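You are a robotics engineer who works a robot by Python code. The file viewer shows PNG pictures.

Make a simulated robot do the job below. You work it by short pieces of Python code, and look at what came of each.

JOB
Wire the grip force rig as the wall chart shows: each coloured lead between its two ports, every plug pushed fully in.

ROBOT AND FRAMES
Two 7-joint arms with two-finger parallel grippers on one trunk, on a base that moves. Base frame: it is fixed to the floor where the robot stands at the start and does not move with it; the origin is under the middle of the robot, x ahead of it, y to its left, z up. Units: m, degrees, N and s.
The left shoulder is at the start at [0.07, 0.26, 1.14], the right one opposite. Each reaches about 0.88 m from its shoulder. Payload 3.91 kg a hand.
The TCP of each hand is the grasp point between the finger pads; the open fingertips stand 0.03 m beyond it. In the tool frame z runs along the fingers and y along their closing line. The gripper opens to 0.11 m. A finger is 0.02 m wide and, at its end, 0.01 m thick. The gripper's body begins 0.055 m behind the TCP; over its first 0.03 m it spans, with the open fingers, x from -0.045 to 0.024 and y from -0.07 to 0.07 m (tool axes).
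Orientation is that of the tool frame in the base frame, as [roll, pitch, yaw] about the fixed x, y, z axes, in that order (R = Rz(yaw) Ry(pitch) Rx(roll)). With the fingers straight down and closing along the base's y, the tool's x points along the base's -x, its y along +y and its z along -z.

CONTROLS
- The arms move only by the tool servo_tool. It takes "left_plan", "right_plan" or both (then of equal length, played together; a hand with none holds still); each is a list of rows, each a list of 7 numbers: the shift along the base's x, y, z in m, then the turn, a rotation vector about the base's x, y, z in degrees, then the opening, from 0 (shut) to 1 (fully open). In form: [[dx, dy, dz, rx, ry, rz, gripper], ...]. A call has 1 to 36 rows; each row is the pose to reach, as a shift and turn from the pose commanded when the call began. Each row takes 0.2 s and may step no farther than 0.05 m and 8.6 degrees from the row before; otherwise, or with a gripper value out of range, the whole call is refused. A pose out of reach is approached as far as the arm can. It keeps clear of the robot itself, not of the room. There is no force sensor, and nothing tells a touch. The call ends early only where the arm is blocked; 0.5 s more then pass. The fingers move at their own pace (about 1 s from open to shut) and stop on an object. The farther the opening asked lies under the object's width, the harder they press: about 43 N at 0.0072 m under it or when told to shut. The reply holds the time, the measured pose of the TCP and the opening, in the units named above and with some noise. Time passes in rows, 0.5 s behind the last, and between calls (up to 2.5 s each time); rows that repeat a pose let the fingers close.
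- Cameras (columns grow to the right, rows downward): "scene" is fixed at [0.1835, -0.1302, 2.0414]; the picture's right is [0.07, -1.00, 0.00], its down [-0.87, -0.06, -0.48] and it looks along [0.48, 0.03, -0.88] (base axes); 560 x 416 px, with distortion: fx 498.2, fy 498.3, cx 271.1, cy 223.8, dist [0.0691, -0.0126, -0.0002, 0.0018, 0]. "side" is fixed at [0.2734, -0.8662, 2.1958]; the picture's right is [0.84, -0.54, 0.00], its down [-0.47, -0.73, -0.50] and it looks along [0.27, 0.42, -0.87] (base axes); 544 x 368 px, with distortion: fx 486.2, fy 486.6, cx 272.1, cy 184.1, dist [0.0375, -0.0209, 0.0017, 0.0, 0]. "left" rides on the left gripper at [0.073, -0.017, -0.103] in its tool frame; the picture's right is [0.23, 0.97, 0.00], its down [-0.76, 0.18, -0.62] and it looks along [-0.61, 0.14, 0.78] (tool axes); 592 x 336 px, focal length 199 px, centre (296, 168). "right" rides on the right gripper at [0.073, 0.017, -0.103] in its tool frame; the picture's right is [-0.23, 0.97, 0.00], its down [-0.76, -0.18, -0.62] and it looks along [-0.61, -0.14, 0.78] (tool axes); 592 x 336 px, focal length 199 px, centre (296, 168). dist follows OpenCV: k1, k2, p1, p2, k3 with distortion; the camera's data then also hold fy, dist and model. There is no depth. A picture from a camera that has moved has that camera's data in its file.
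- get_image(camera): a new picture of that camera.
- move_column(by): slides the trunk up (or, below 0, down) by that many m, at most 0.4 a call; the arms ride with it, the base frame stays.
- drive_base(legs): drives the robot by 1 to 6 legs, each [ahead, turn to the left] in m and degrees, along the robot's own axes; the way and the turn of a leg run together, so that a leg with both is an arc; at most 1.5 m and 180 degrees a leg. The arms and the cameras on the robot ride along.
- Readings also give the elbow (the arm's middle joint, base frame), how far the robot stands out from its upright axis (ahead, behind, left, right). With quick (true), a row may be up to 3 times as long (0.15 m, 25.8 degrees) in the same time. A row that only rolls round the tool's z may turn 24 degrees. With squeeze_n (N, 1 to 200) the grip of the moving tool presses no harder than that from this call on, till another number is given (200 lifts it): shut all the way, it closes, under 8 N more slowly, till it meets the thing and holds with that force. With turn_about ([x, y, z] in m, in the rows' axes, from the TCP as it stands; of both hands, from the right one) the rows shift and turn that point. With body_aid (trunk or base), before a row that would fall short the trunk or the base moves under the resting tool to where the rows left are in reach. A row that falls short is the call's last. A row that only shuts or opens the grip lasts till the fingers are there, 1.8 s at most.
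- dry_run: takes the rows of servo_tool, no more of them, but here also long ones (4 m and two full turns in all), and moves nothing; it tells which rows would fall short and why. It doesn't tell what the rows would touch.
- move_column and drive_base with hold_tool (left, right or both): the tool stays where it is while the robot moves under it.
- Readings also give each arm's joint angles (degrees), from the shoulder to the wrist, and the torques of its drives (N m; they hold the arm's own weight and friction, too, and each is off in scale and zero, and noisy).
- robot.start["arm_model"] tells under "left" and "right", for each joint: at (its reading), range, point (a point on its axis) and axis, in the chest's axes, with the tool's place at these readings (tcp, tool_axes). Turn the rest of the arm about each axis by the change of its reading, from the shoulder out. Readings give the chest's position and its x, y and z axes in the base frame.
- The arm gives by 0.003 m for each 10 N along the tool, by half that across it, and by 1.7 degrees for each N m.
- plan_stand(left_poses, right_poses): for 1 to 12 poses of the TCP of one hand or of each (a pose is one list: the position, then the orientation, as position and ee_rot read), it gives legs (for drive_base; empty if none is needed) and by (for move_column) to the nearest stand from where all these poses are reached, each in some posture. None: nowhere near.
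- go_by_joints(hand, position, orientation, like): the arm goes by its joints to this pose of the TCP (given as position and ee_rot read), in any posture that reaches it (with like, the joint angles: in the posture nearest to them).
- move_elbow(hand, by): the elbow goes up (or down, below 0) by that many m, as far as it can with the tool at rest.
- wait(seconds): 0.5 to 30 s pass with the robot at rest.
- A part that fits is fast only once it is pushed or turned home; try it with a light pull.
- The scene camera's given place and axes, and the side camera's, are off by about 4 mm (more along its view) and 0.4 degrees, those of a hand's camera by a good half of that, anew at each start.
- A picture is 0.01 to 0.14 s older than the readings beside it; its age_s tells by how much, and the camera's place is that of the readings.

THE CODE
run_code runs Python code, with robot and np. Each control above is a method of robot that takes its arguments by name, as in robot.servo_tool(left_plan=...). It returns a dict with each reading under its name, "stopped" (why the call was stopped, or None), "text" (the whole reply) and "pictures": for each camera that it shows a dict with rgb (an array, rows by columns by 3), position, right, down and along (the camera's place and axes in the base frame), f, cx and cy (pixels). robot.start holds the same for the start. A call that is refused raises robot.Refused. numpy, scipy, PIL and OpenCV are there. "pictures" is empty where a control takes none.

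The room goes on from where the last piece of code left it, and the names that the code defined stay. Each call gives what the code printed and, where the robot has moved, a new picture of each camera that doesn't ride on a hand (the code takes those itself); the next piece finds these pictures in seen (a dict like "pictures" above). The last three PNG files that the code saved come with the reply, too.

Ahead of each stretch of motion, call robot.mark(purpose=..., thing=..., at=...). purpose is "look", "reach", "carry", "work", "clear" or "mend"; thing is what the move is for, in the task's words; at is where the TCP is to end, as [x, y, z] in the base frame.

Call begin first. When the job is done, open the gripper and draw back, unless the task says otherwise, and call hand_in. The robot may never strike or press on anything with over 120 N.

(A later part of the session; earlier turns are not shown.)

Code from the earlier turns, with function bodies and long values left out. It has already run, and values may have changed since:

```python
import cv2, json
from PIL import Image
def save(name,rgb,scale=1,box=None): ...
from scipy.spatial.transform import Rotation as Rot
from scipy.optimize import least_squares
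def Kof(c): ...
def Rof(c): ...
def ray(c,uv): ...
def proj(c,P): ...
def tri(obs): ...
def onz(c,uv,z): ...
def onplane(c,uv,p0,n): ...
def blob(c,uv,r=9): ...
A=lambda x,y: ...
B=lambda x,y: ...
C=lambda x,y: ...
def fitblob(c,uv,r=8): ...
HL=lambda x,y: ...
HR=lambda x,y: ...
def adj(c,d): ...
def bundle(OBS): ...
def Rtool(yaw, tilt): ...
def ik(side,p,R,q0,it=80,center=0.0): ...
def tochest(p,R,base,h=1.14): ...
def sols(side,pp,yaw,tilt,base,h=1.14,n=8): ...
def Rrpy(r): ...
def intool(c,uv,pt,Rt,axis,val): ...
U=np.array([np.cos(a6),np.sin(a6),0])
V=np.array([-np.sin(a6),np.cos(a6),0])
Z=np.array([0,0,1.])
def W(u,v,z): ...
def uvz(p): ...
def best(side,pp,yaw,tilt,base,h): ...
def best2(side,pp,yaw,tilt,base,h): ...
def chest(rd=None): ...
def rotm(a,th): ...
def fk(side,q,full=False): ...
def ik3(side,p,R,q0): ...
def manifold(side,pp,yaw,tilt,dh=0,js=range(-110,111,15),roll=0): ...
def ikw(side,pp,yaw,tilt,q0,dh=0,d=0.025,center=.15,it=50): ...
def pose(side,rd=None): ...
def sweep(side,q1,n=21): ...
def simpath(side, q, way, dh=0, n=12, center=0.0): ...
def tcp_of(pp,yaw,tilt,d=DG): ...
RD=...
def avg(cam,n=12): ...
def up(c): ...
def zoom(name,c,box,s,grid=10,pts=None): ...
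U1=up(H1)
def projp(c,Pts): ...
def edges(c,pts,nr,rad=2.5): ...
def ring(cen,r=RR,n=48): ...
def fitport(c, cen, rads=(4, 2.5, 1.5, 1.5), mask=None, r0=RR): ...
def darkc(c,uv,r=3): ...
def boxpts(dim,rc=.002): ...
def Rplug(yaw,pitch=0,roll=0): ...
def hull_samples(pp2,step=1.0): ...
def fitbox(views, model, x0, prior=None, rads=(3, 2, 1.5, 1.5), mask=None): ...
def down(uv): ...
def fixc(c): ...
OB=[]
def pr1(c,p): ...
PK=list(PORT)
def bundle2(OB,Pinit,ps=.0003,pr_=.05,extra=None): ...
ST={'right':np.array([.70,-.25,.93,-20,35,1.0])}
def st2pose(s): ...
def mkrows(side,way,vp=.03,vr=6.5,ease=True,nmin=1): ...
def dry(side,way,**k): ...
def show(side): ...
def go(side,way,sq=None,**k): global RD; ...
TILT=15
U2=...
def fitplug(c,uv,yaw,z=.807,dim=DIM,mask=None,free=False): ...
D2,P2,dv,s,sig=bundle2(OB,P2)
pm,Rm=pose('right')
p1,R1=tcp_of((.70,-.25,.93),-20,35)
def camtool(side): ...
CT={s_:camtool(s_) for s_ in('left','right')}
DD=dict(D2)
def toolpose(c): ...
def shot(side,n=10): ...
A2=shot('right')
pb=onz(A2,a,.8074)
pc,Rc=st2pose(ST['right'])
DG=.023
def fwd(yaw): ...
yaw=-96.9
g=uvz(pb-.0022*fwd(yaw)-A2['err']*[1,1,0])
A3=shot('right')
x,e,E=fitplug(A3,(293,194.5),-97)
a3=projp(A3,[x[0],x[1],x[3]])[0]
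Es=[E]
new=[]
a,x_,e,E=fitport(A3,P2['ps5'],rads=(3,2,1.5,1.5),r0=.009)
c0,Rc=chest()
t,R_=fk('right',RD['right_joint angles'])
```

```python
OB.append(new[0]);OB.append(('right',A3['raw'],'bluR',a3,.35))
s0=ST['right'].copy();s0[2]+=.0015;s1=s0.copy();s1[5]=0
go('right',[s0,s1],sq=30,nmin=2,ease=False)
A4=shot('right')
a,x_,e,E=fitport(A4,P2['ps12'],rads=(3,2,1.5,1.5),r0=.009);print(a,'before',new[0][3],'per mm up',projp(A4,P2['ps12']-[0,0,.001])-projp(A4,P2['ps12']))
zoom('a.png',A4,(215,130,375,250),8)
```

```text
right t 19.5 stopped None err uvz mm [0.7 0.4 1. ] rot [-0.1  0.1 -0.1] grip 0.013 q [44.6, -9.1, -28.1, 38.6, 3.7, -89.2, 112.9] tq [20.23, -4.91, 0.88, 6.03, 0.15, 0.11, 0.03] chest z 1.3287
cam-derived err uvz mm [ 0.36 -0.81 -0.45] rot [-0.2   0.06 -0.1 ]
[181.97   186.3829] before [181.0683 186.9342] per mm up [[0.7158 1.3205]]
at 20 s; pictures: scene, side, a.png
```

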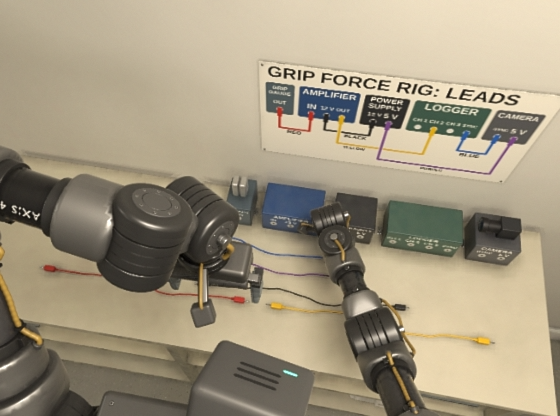

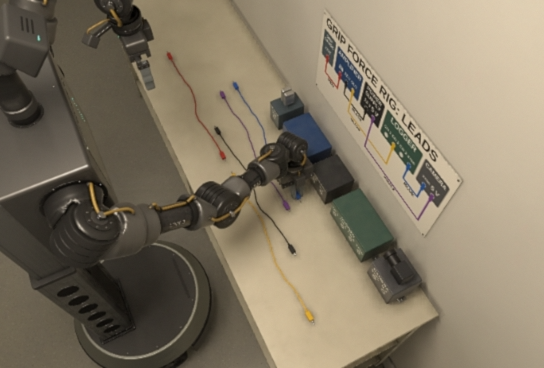

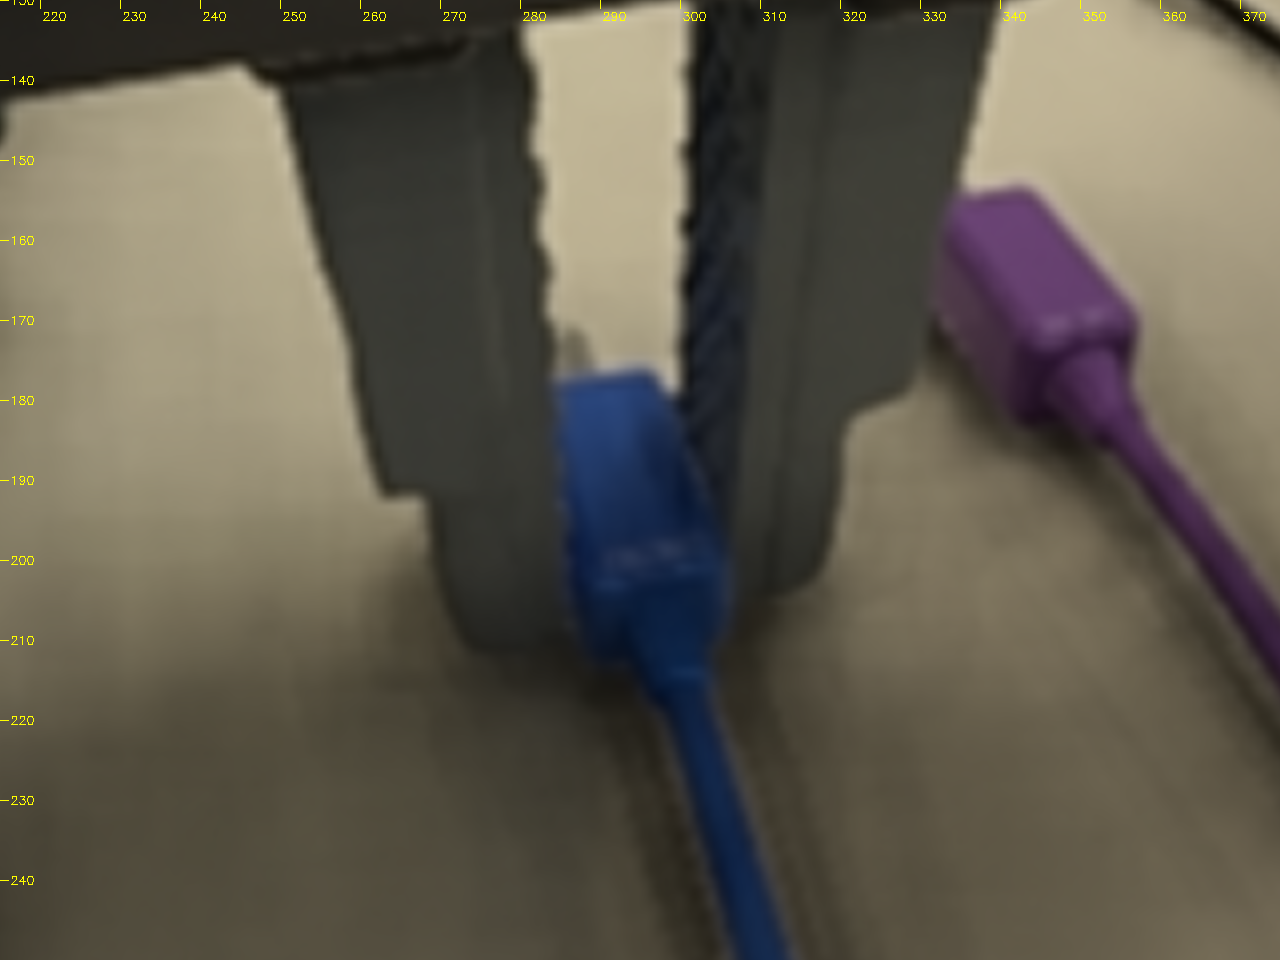

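```python
print('pin tip',uvz(onz(adj(U1,DD['right']),(260.2,271.6),.8074)),uvz(P2['bluR']))
vS=P2['camSYNC']@V
way=[(.774,-.205,.835,-95,TILT,0),(.768,-.30,.858,-75,TILT,0),(.765,-.46,.858,-35,TILT,0),(.785,vS+.008,.847,-9,TILT,0),(.8015,vS,.8419,-6,TILT,0)]
n,tx=dry('right',way+[(.83,vS,.8419,-6,TILT,0)]);print(n,tx)
if 'short' not in tx:
    robot.mark(purpose='carry',thing='blue lead to camera SYNC',at=st2pose(np.array(way[-1]))[0].tolist())
    go('right',way);A5=shot('right');zoom('a.png',A5,(180,110,420,250),5,pts=projp(A5,[P2[k] for k in PK]))
```

```text
pin tip [ 0.7751 -0.2236  0.8074] [ 0.7763 -0.1965  0.8074]
18 every row is in reach
right t 23.6 stopped None err uvz mm [ 0.1 -0.4 -0.5] rot [ 0.1  0.1 -0.4] grip 0.013 q [40.2, 21.9, 13.1, 46.3, -46.5, -71.4, 23.4] tq [19.72, 7.33, 1.71, 7.23, 0.02, 0.23, 0.05] chest z 1.3289
cam-derived err uvz mm [ 0.11 -0.81 -1.31] rot [ 0.04  0.17 -0.27]
at 24 s; pictures: scene, side, a.png
```

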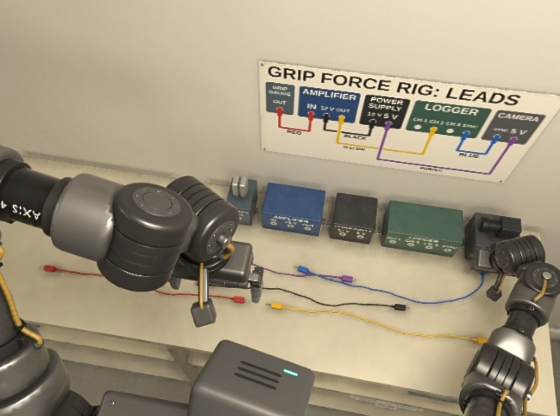

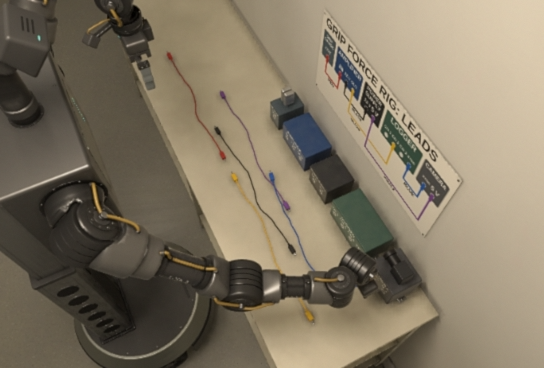

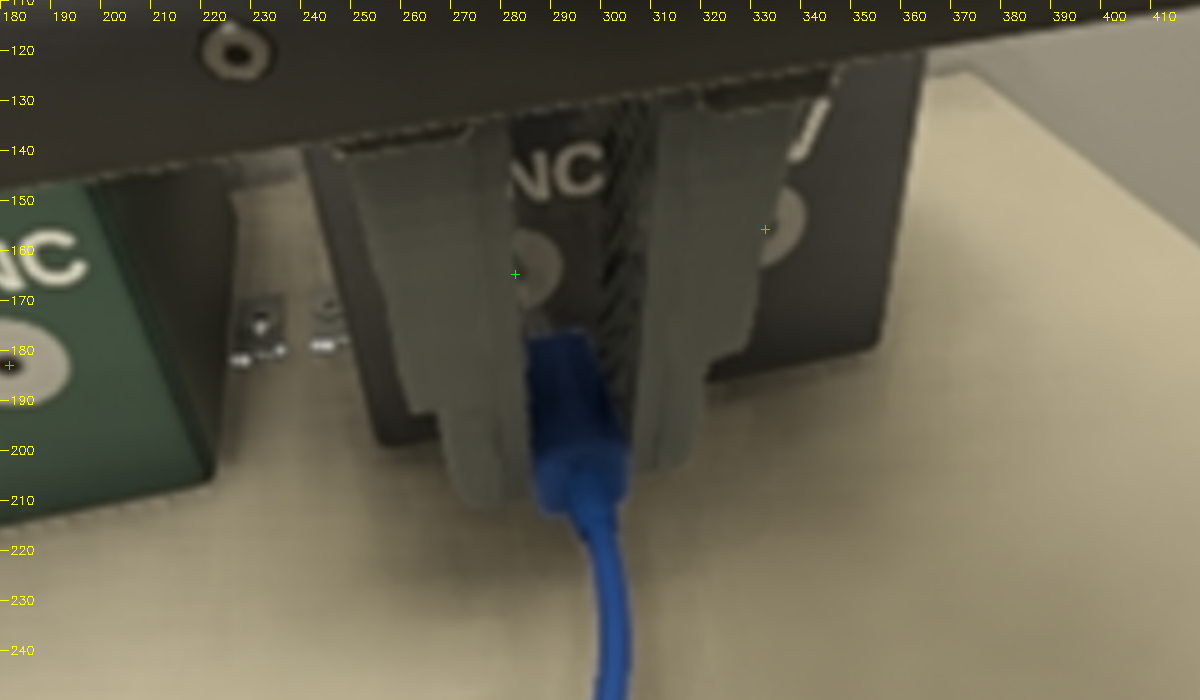

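```python
POLY={'right':[[(244,136),(281,130),(283.5,170),(287,213),(271,213),(261,194)],[(300,126),(341,122),(330,181),(319,206),(299,206)],[(283,170),(290,169),(298,175),(307,200),(307,216),(283,216)],[(0,0),(510,0),(472,60),(438,109),(140,154),(92,104),(92,88)]]}
def occ(side,m=2):
    im=np.zeros((336,592),np.uint8)
    for p_ in POLY[side]: cv2.fillPoly(im,[np.round(np.array(p_)).astype(np.int32)],1)
    return cv2.dilate(im,cv2.getStructuringElement(cv2.MORPH_ELLIPSE,(2*m+1,2*m+1)))>0
OCC={'right':occ('right')}
PW={k:P2[k].copy() for k in PK};RR=.0092
def shiftc(c,x):
    c=dict(c);Rw=Rot.from_rotvec(x[3:6]).as_matrix();c['position']=c['position']+x[:3]
    for k in('right','down','along'): c[k]=Rw@c[k]
    c['tR']=Rw@c['tR'];c['tp']=c['position']-Rw@(c['position']-x[:3]-c['tp']);return c
def locate(c,keys=None,mask=None,st=.002,sr=.12,skip=(),verbose=True):
    side=c['name'];mask=OCC[side] if mask is None else mask;x=np.zeros(6)
    keys=keys or [k for k in PK if k not in skip and np.linalg.norm(PW[k]-c['position'])<.26]
    for rad in(3,2,1.5,1.5):
        cc=shiftc(c,x);X=[];Es=[];N=[];ks=[]
        for k in keys:
            R3=ring(PW[k],RR,60);pr=projp(cc,R3);tg=np.roll(pr,-1,0)-np.roll(pr,1,0);nr=np.c_[tg[:,1],-tg[:,0]];nr/=np.linalg.norm(nr,axis=1)[:,None]
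            ins=(pr[:,0]>4)&(pr[:,0]<587)&(pr[:,1]>4)&(pr[:,1]<331)
            if ins.sum()<5: continue
            E,ok,g=edges(cc,pr,nr,rad);ok&=ins;ii=np.clip(np.round(pr).astype(int),0,[591,335]);ok&=~mask[ii[:,1],ii[:,0]]
            X.append(R3[ok]);Es.append(E[ok]);N.append(nr[ok]);ks+=[k]*ok.sum()
        X=np.vstack(X);Es=np.vstack(Es);N=np.vstack(N);ks=np.array(ks)
        f=lambda y:np.r_[np.sum((projp(shiftc(c,y),X)-Es)*N,1)/.5,y[:3]/st,y[3:]/np.radians(sr)]
        s=least_squares(f,x,loss='soft_l1',x_scale=.001);x=s.x
    if verbose: print('locate: shift uvz mm',(uvz(x[:3])*1000).round(2),'rot',np.degrees(x[3:]).round(2),{str(k):(int((ks==k).sum()),round(float(np.sqrt(np.mean((s.fun[:len(ks)][ks==k]*.5)**2))),2)) for k in set(ks)})
    cc=shiftc(c,x);cc['E']=Es;return cc
L5=locate(A5)
print('hand vs cmd',uvz(L5['tp']-st2pose(ST['right'])[0])*1000)
L4=locate(A4,keys=['ps12'],sr=.05,st=.001);print('pick: hand vs cmd',uvz(L4['tp']-st2pose(A4['st'])[0])*1000)
zoom('a.png',L5,(100,130,360,230),5,pts=L5['E'])
i1=zoom(None,A4,(270,155,320,220),10);i2=zoom(None,A5,(270,155,320,220),10);i2=np.clip(i2*1.8,0,255).astype(np.uint8);Image.fromarray(np.hstack([i1,i2])).save('b.png')
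```

```text
locate: shift uvz mm [-1.56 -1.19  0.4 ] rot [ 0.16 -0.05  0.12] {'logCH2': (60, 0.13), 'cam5': (17, 0.09), 'logCH3': (60, 0.14), 'camSYNC': (16, 0.27), 'logSYNC': (60, 0.2)}
hand vs cmd [-1.3603 -1.573  -0.8838]
locate: shift uvz mm [-0.08  2.22  0.43] rot [ 0.  0. -0.] {'ps12': (60, 0.12)}
pick: hand vs cmd [ 0.2728  1.4143 -0.0278]
at 24 s; pictures: a.png, b.png
```

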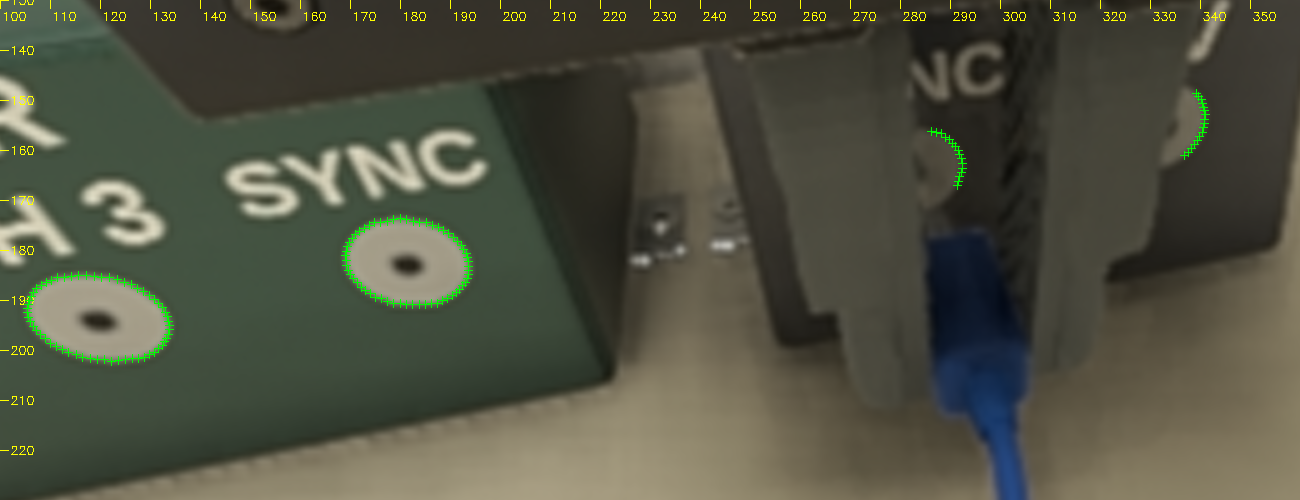

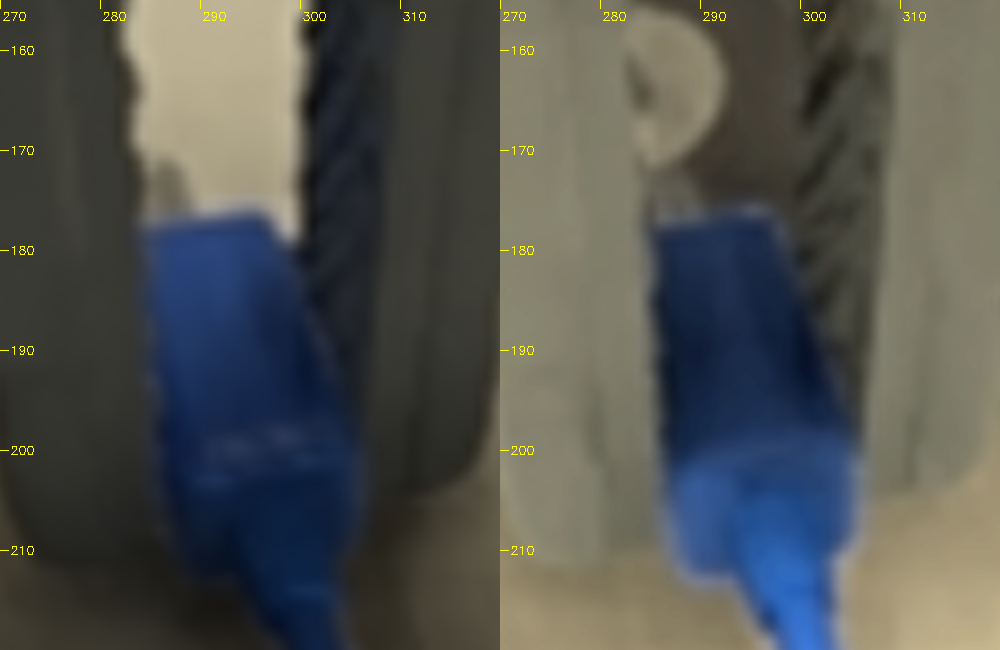

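```python
def edge_line(c,a,b_,n=30,rad=3):
    a=np.array(a,float);b_=np.array(b_,float);pts=a+np.linspace(0,1,n)[:,None]*(b_-a);t=(b_-a)/np.linalg.norm(b_-a);nr=np.tile([-t[1],t[0]],(n,1))
    E,ok,g=edges(c,pts,nr,rad);return E[ok]
for c,a,b_ in [(L5,(105,228.5),(215,207.5)),(L5,(324,186),(352,180)),(adj(U1,DD['right']),(208,260),(270,236)),(adj(U1,DD['right']),(70,314),(170,275))]:
    E=edge_line(c,a,b_);zz=[onplane(c,e_,PW['ps12'],U)[2] for e_ in E];print(len(E),np.mean(zz).round(4),np.std(zz).round(4),'port z',PW['ps12'][2].round(4))
E=edge_line(adj(U2,DD['right']),(223.5,200),(218.5,285));print([onplane(adj(U2,DD['right']),e_,PW['ps12'],U)[2].round(4) for e_ in E[::5]])
# plug in the hand, from the pick picture
for zpl in (.8064,.8074):
    tip=onz(L4,(286.4,171.3),zpl+.001);cen=onz(L4,a3+[.6,-.4],zpl)
    tt=L4['tR'].T@(tip-.001*Z-L4['tp']);ct_=L4['tR'].T@(cen-L4['tp']);print('tip in tool',tt,'centre',ct_,np.linalg.norm(tt-ct_))
    print('   tip - port, uvz mm',uvz(L5['tp']+L5['tR']@tt-PW['camSYNC'])*1000,'centre',uvz(L5['tp']+L5['tR']@ct_-PW['camSYNC'])*1000)
```

```text
30 0.8028 0.0001 port z 0.8401
30 0.8029 0.0001 port z 0.8401
30 0.8024 0.0001 port z 0.8401
30 0.8021 0.0001 port z 0.8401
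[np.float64(0.8041), np.float64(0.8041), np.float64(0.8043), np.float64(0.8042), np.float64(0.8041)]
tip in tool [-0.0288 -0.0004  0.0334] centre [-0.0024 -0.0005  0.0262] 0.02737319708204983
   tip - port, uvz mm [-10.1121  -2.019   -1.7467] centre [-37.4849  -2.015   -1.5869]
tip in tool [-0.0278 -0.0003  0.0321] centre [-0.0017 -0.0003  0.025 ] 0.027101965675538794
   tip - port, uvz mm [-11.4042  -1.8654  -0.7385] centre [-38.5057  -1.863   -0.5803]
at 24 s; pictures: none, as the robot has not moved
```

```python
ZPL=.8078
tip=onz(L4,(286.4,171.3),ZPL+.001)-.001*Z;TIP=L4['tR'].T@(tip-L4['tp']);TIP[1]=-.0002;print(TIP)
def tiperr(L,port,TIP): return uvz(L['tp']+L['tR']@TIP-PW[port])
e_=tiperr(L5,'camSYNC',TIP);print(e_*1000)
s1=ST['right'].copy();s1[:3]-=e_+[.003,0,0]
robot.mark(purpose='work',thing='blue plug into camera SYNC',at=st2pose(s1+[.017,0,0,0,0,0])[0].tolist())
go('right',[s1],vp=.005,ease=False)
A6=shot('right');L6=locate(A6);print(tiperr(L6,'camSYNC',TIP)*1000)
def view(c,name='a.png',box=(255,135,345,220),s=11,gain=1.6,pts=None):
    c2=dict(c);c2['rgb']=np.clip(c['rgb']*gain,0,255);return zoom(name,c2,box,s,pts=pts)
view(L6,pts=projp(L6,[PW['camSYNC'],L6['tp']+L6['tR']@TIP]));
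```

```text
[-0.0274 -0.0002  0.0316]
[-11.921   -1.7888  -0.3352]
right t 24.3 stopped None err uvz mm [ 0.4 -1.4  0.4] rot [ 0.2  0.2 -0.2] grip 0.013 q [42.0, 21.9, 11.3, 43.5, -44.2, -70.1, 22.0] tq [20.14, 7.08, 1.49, 7.21, 0.06, 0.32, 0.07] chest z 1.3289
cam-derived err uvz mm [-1.28 -1.21 -1.29] rot [ 0.24  0.32 -0.38]
locate: shift uvz mm [-0.47 -0.38 -0.09] rot [ 0.03 -0.08  0.17] {'logCH2': (60, 0.14), 'cam5': (31, 0.1), 'logCH3': (60, 0.16), 'camSYNC': (18, 0.27), 'logSYNC': (60, 0.2)}
[-3.2904  0.3096 -0.4473]
at 24 s; pictures: scene, side, a.png
```

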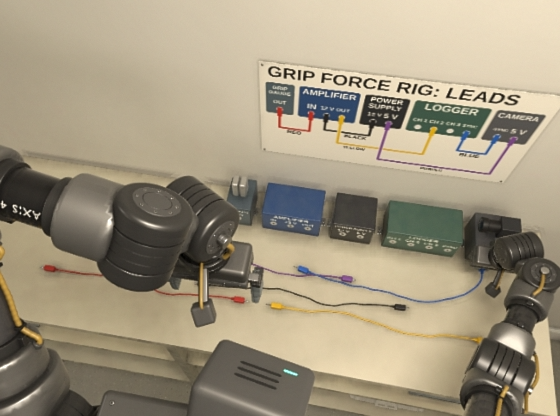

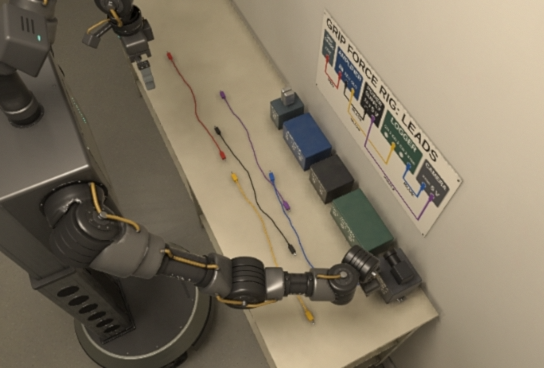

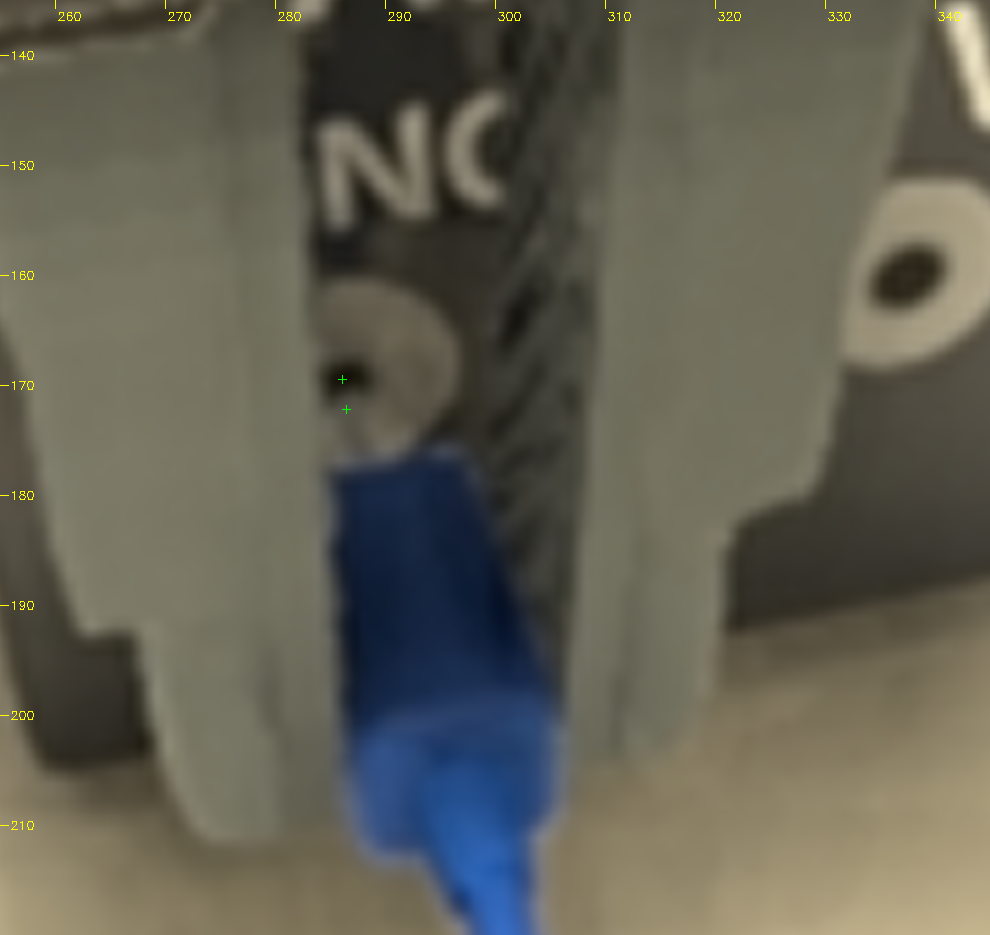

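```python
s1=ST['right'].copy();s1[:3]+=[.0075,-.0002,.0004]
go('right',[s1],vp=.003,ease=False)
A7=shot('right');L7=locate(A7,st=.004);print(tiperr(L7,'camSYNC',TIP)*1000)
view(L7,pts=projp(L7,[PW['camSYNC'],L7['tp']+L7['tR']@TIP]));
```

```text
right t 25.1 stopped None err uvz mm [-1.2  0.  -0.9] rot [ 0.1  0.5 -0.2] grip 0.013 q [43.7, 22.1, 9.9, 40.4, -42.1, -68.8, 20.4] tq [22.27, 8.19, 1.41, 7.37, 0.39, 0.73, 0.0] chest z 1.329
cam-derived err uvz mm [-1.64  0.32 -1.46] rot [ 0.26  0.48 -0.24]
locate: shift uvz mm [-1.33 -2.15  0.01] rot [ 0.05 -0.1   0.12] {'logCH2': (60, 0.15), 'cam5': (37, 0.09), 'logCH3': (60, 0.17), 'camSYNC': (11, 0.22), 'logSYNC': (60, 0.18)}
[ 2.9413 -0.1255 -0.193 ]
at 25 s; pictures: scene, side, a.png
```

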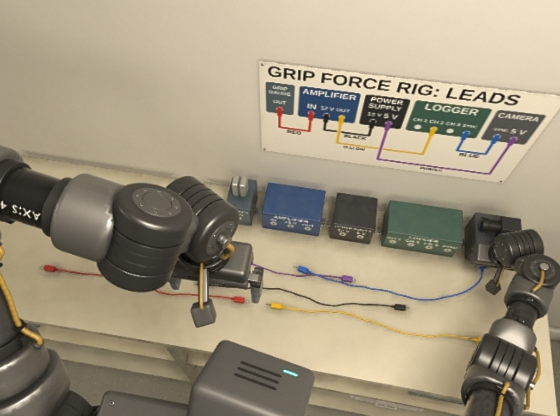

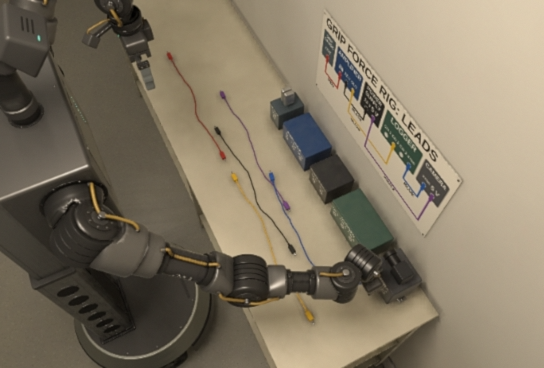

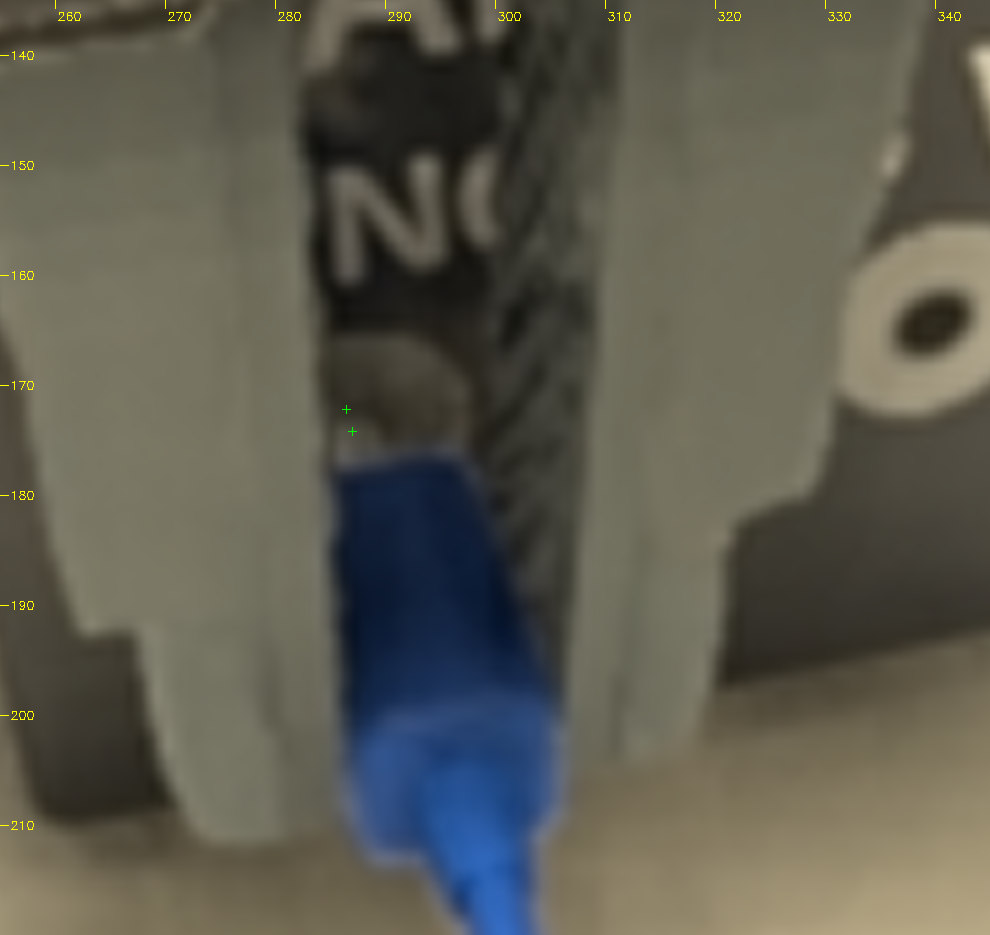

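```python
s1=ST['right'].copy();s1[:3]+=[.006,0,0]
go('right',[s1],vp=.003,ease=False)
A8=shot('right');L8=locate(A8,st=.004);print(tiperr(L8,'camSYNC',TIP)*1000)
view(L8,pts=projp(L8,[PW['camSYNC'],L8['tp']+L8['tR']@TIP]));
```

```text
right t 26.0 stopped None err uvz mm [-2.8  0.2 -0.4] rot [-0.1  0.4 -0. ] grip 0.013 q [44.7, 22.1, 8.4, 38.4, -40.3, -67.5, 19.1] tq [23.76, 7.36, 1.89, 8.78, 0.48, 1.32, 0.07] chest z 1.3304
cam-derived err uvz mm [-2.92 -0.13 -1.61] rot [-0.12  0.26 -0.17]
locate: shift uvz mm [-1.68 -1.73  0.03] rot [ 0.04 -0.11  0.16] {'logCH2': (60, 0.15), 'cam5': (44, 0.11), 'logCH3': (60, 0.19), 'camSYNC': (1, 0.25), 'logSYNC': (60, 0.19)}
[ 7.4493 -0.1686 -0.1304]
at 26 s; pictures: scene, side, a.png
```

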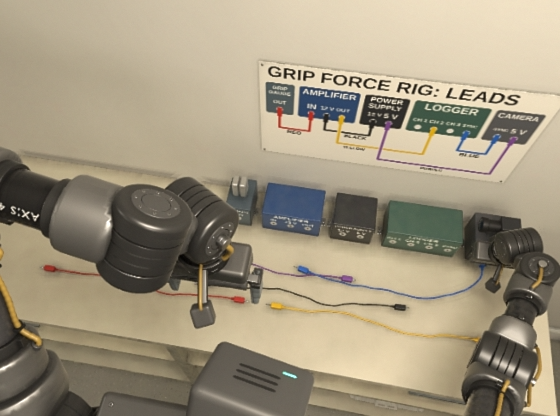

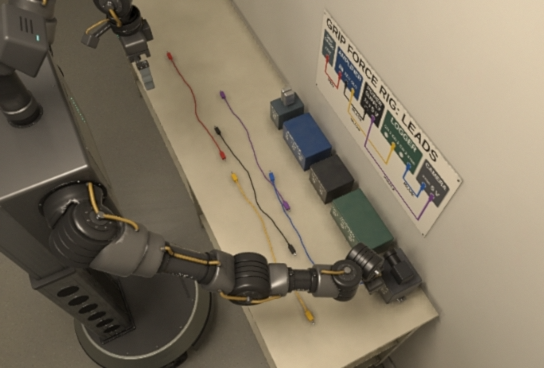

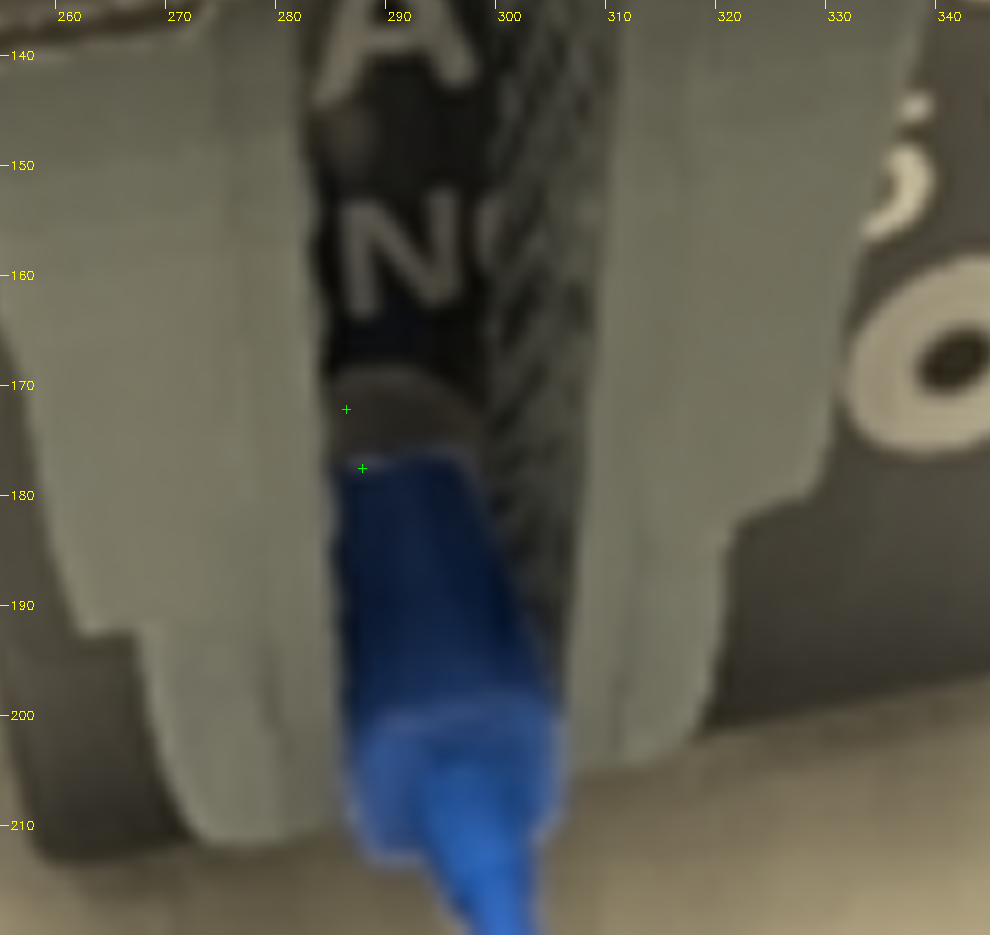

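```python
s1=ST['right'].copy();s1[:3]+=[.0115,0,0]
go('right',[s1],vp=.004,ease=False)
A9=shot('right');L9=locate(A9,st=.004,skip=['camSYNC']);print(tiperr(L9,'camSYNC',TIP)*1000)
view(L9,pts=projp(L9,[PW['camSYNC'],L9['tp']+L9['tR']@TIP]));
```

```text
right t 26.9 stopped None err uvz mm [-8.8 -0.3 -1.1] rot [-0.   0.9 -0. ] grip 0.013 q [47.6, 22.1, 6.5, 33.1, -37.1, -65.9, 16.4] tq [30.3, 5.57, 2.55, 12.14, 1.21, 3.29, 0.11] chest z 1.3291
cam-derived err uvz mm [-8.73  0.13 -1.31] rot [ 0.01  0.83 -0.19]
locate: shift uvz mm [-1.32 -2.23  0.02] rot [ 0.   -0.08  0.24] {'logSYNC': (60, 0.17), 'cam5': (58, 0.11), 'logCH3': (60, 0.19), 'logCH2': (60, 0.16)}
[13.2257 -0.2773 -0.2554]
at 27 s; pictures: scene, side, a.png
```

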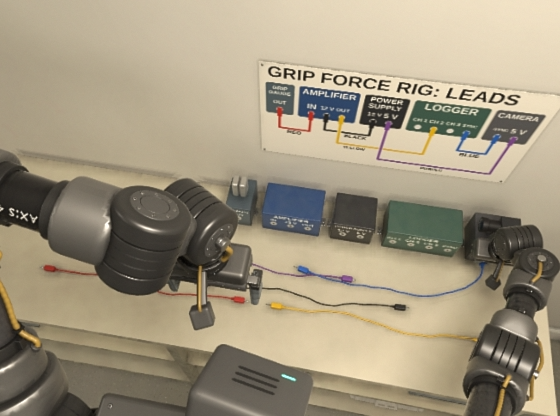

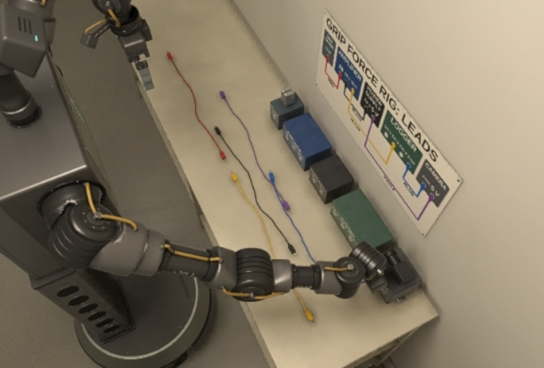

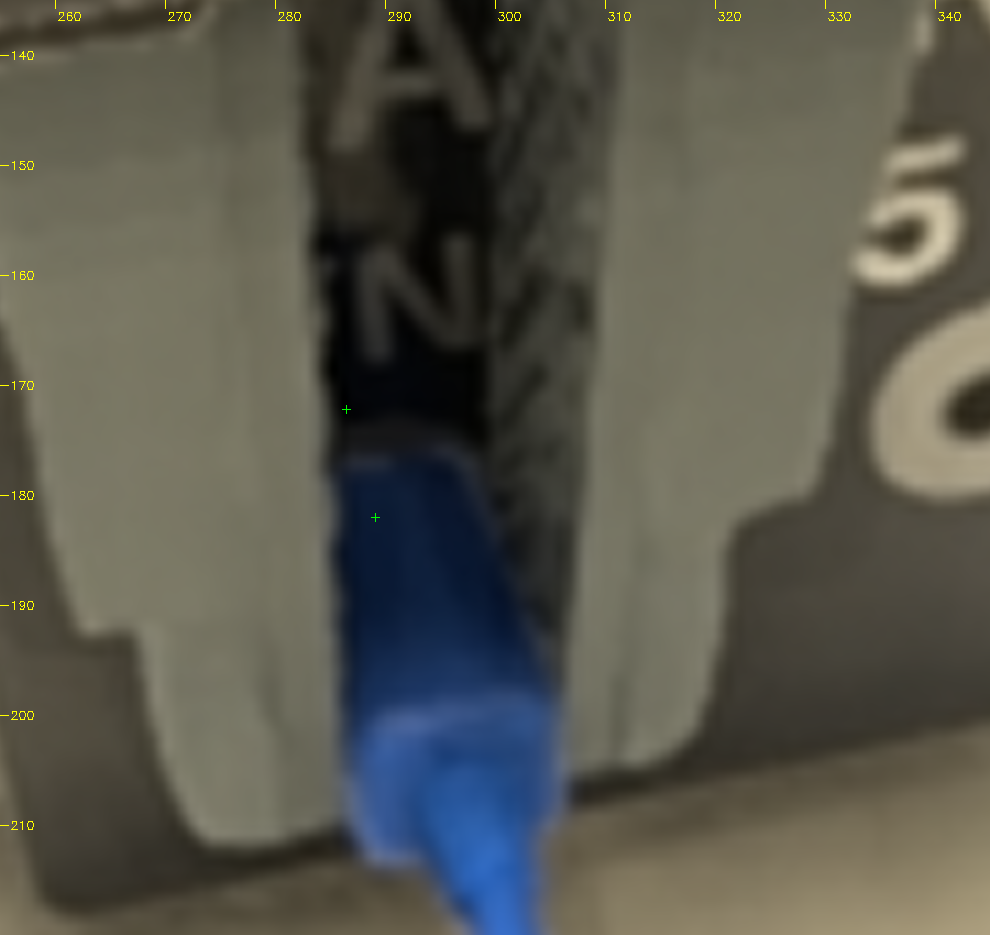

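```python
s1=ST['right'].copy();s1[:3]+=[.0045,0,0]
go('right',[s1],vp=.003,ease=False)
A10=shot('right');L10=locate(A10,st=.004,skip=['camSYNC']);print(tiperr(L10,'camSYNC',TIP)*1000)
print(RD['robot x, y, heading'],RD['chest position'],RD['chest axes'],RD['left_position'])
view(L10,pts=projp(L10,[PW['camSYNC'],L10['tp']+L10['tR']@TIP]));
```

```text
right t 27.6 stopped None err uvz mm [-12.8  -0.6  -1.1] rot [0.2 1.6 0.1] grip 0.013 q [49.0, 22.1, 5.9, 30.3, -36.0, -65.4, 14.9] tq [34.99, 3.44, 2.4, 13.86, 2.01, 5.64, 0.03] chest z 1.3295
cam-derived err uvz mm [-13.27  -0.74  -0.89] rot [0.22 1.49 0.09]
locate: shift uvz mm [-0.76 -1.48 -0.35] rot [ 0.06 -0.08  0.13] {'logSYNC': (60, 0.17), 'cam5': (57, 0.12), 'logCH3': (60, 0.17), 'logCH2': (60, 0.15)}
[13.4276 -0.3286 -0.6217]
[0.1376, -0.0881, -6.0] [0.1356, -0.0833, 1.3295] [[0.9942, -0.1072, 0.0042], [0.1072, 0.9942, -0.0006], [-0.0041, 0.0011, 1.0]] [0.4463, -0.0257, 1.3657]
at 28 s; pictures: scene, side, a.png
```

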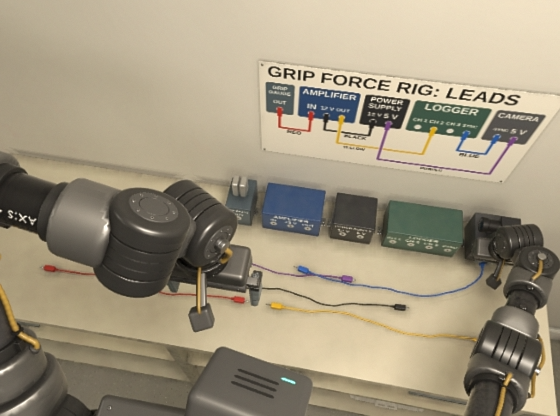

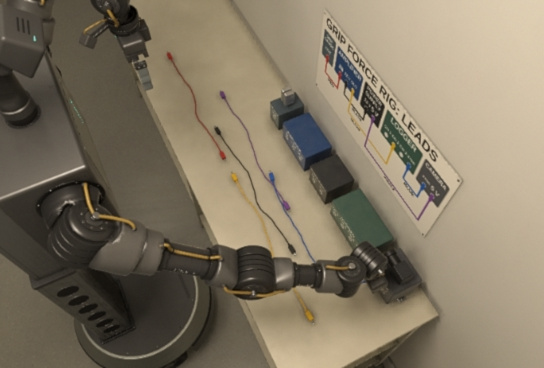

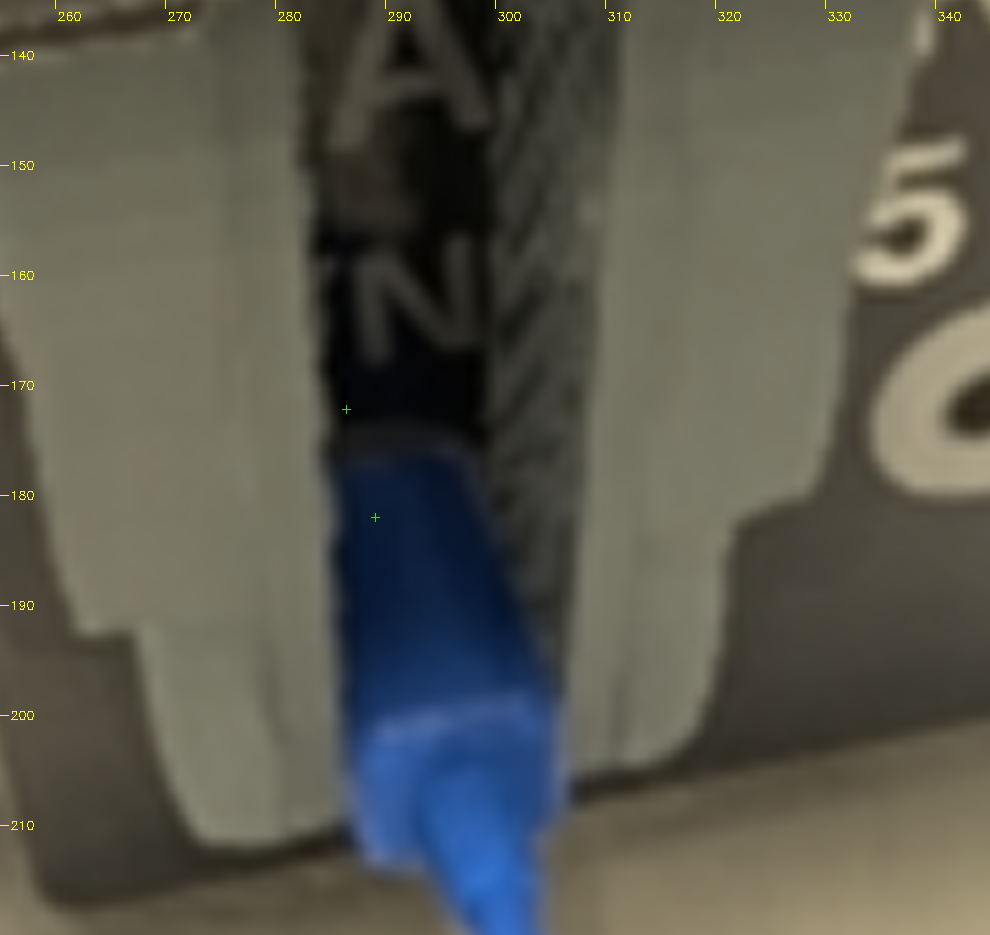

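```python
s1=ST['right'].copy();s1[:3]+=[-.0129-.0028,0,0]
go('right',[s1],vp=.006,ease=False)
A11=shot('right');L11=locate(A11,st=.004,skip=['camSYNC']);print(tiperr(L11,'camSYNC',TIP)*1000)
view(L11,pts=projp(L11,[PW['camSYNC'],L11['tp']+L11['tR']@TIP]));
sc2=avg('scene',8);sd2=avg('side',8)
i1=zoom(None,sc2,(260,245,380,305),8);i2=zoom(None,sd2,(225,155,345,235),8);Image.fromarray(np.vstack([i1,i2])).save('b.png')
```

```text
right t 28.6 stopped None err uvz mm [ 3.  -0.7 -1.4] rot [-0.1  0.   0.1] grip 0.0129 q [45.1, 22.2, 8.3, 37.9, -40.1, -67.0, 18.9] tq [20.93, 8.03, 1.46, 6.34, -0.02, -0.14, -0.02] chest z 1.3296
cam-derived err uvz mm [ 1.7   0.35 -1.45] rot [-0.07 -0.1   0.13]
locate: shift uvz mm [-0.62 -2.33 -0.52] rot [ 0.15 -0.07 -0.01] {'logSYNC': (60, 0.16), 'cam5': (57, 0.11), 'logCH3': (60, 0.2), 'logCH2': (60, 0.16)}
[13.4299 -0.2853 -0.467 ]
at 29 s; pictures: scene, side, a.png, b.png
```

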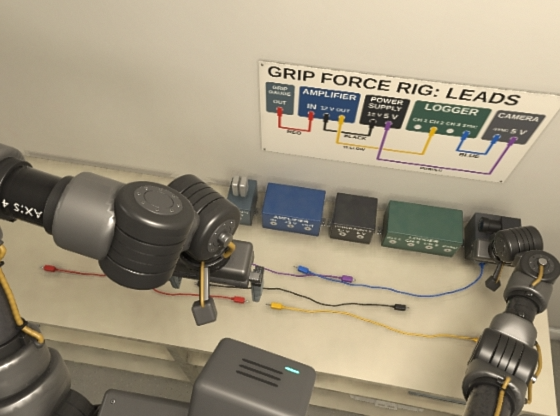

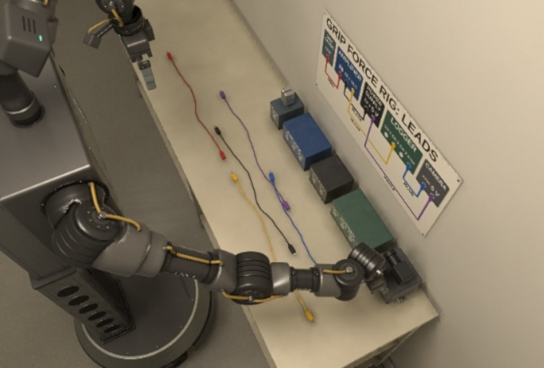

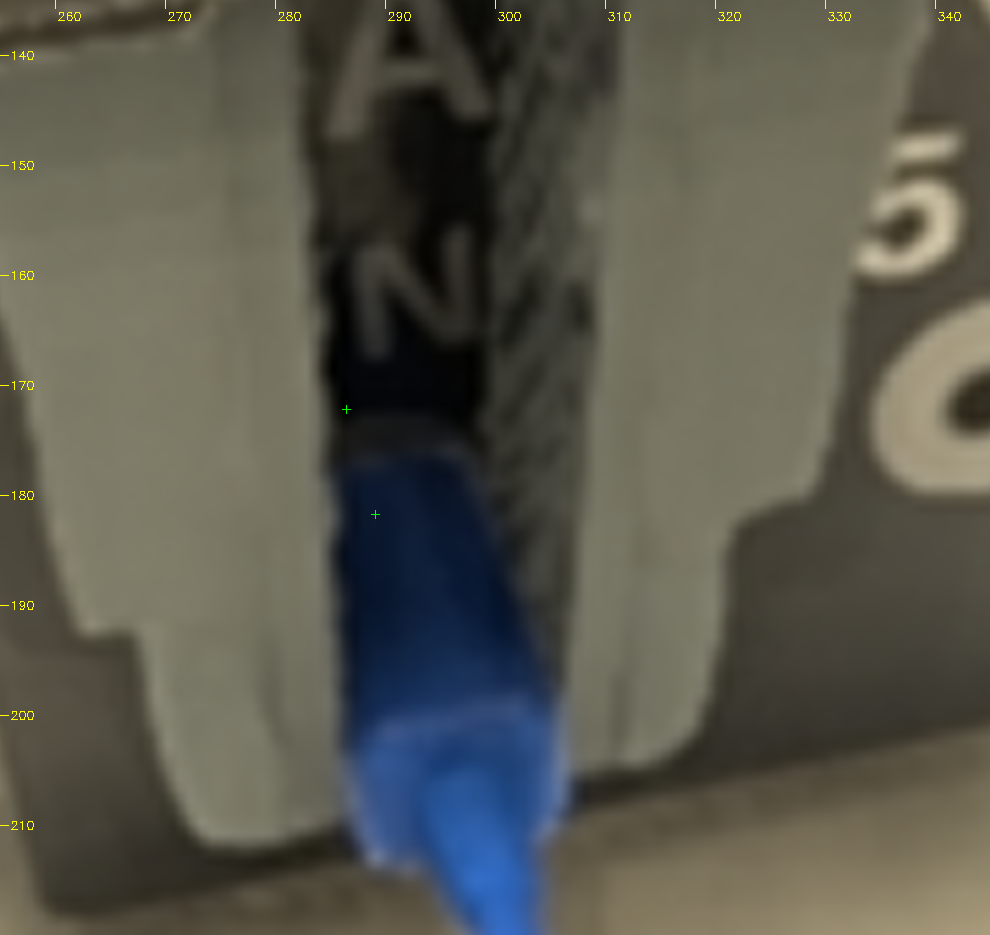

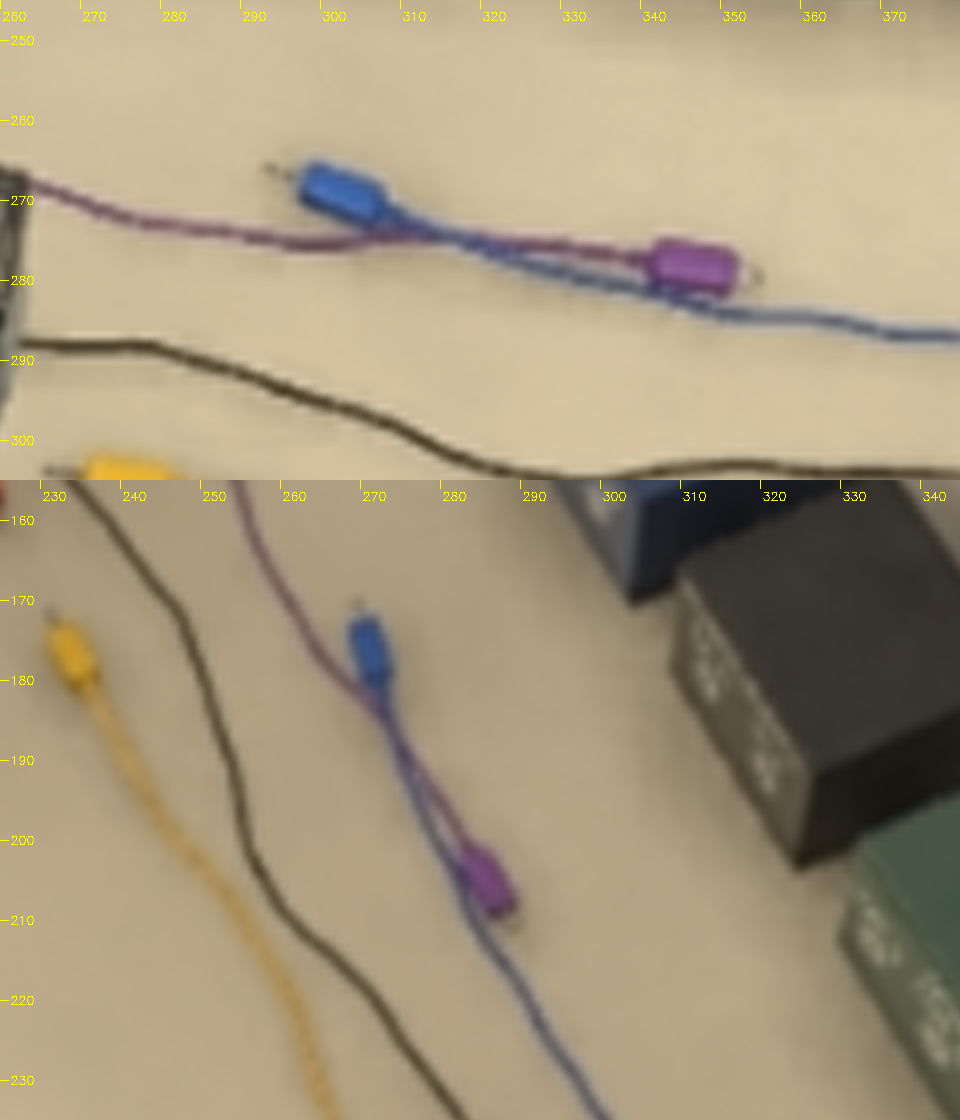

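```python
def fixed():
    return adj(avg('scene',8),DD['scene']),adj(avg('side',8),DD['side'])
scA,sdA=adj(sc2,DD['scene']),adj(sd2,DD['side'])
def findplug(c,uv,tipuv):
    a=fitblob(c,uv);p=onz(c,a,ZPL);t=onz(c,tipuv,ZPL);return uvz(p),np.degrees(np.arctan2(*(t-p)[1::-1]))
print(findplug(scA,(302.6,269.2),(293.5,266.1)),findplug(sdA,(271.2,176.4),(269.6,170.3)))
print([uvz(onz(scA,uv,.803)) for uv in [(290,275),(298,275.5),(305,275),(312,274.5)]])
pb,yb=findplug(scA,(302.6,269.2),(293.5,266.1))
s0=ST['right'].copy()
w0=s0+[.002,0,0,0,0,.26]
way=[s0+[-.004,0,.022,0,0,.26],(.79,-.50,.885,5,TILT,.26),(.75,-.28,.875,45,TILT,.24),(pb[0],pb[1]-.003,.845,yb,TILT,.22)]
print(dry('right',way+[(pb[0],pb[1],.81,yb,TILT,.22)]))
```

```text
(array([ 0.7303, -0.1022,  0.8078]), np.float64(69.8816871567057)) (array([ 0.7316, -0.1019,  0.8078]), np.float64(69.68382867581292))
[array([ 0.713 , -0.0669,  0.803 ]), array([ 0.7153, -0.088 ,  0.803 ]), array([ 0.7199, -0.1061,  0.803 ]), array([ 0.7246, -0.1242,  0.803 ])]
(19, "right hand would fall short: row 8, 9, 10, 11, 12, 13, 14, 15, 16, 17 (row 8: the arm would meet the robot's body; short by 0.025 m and 4.0 degrees; another posture of the arm reaches the last pose; with body_aid the robot looks for a place from which the rows are in reach)")
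at 29 s; pictures: scene, side
```

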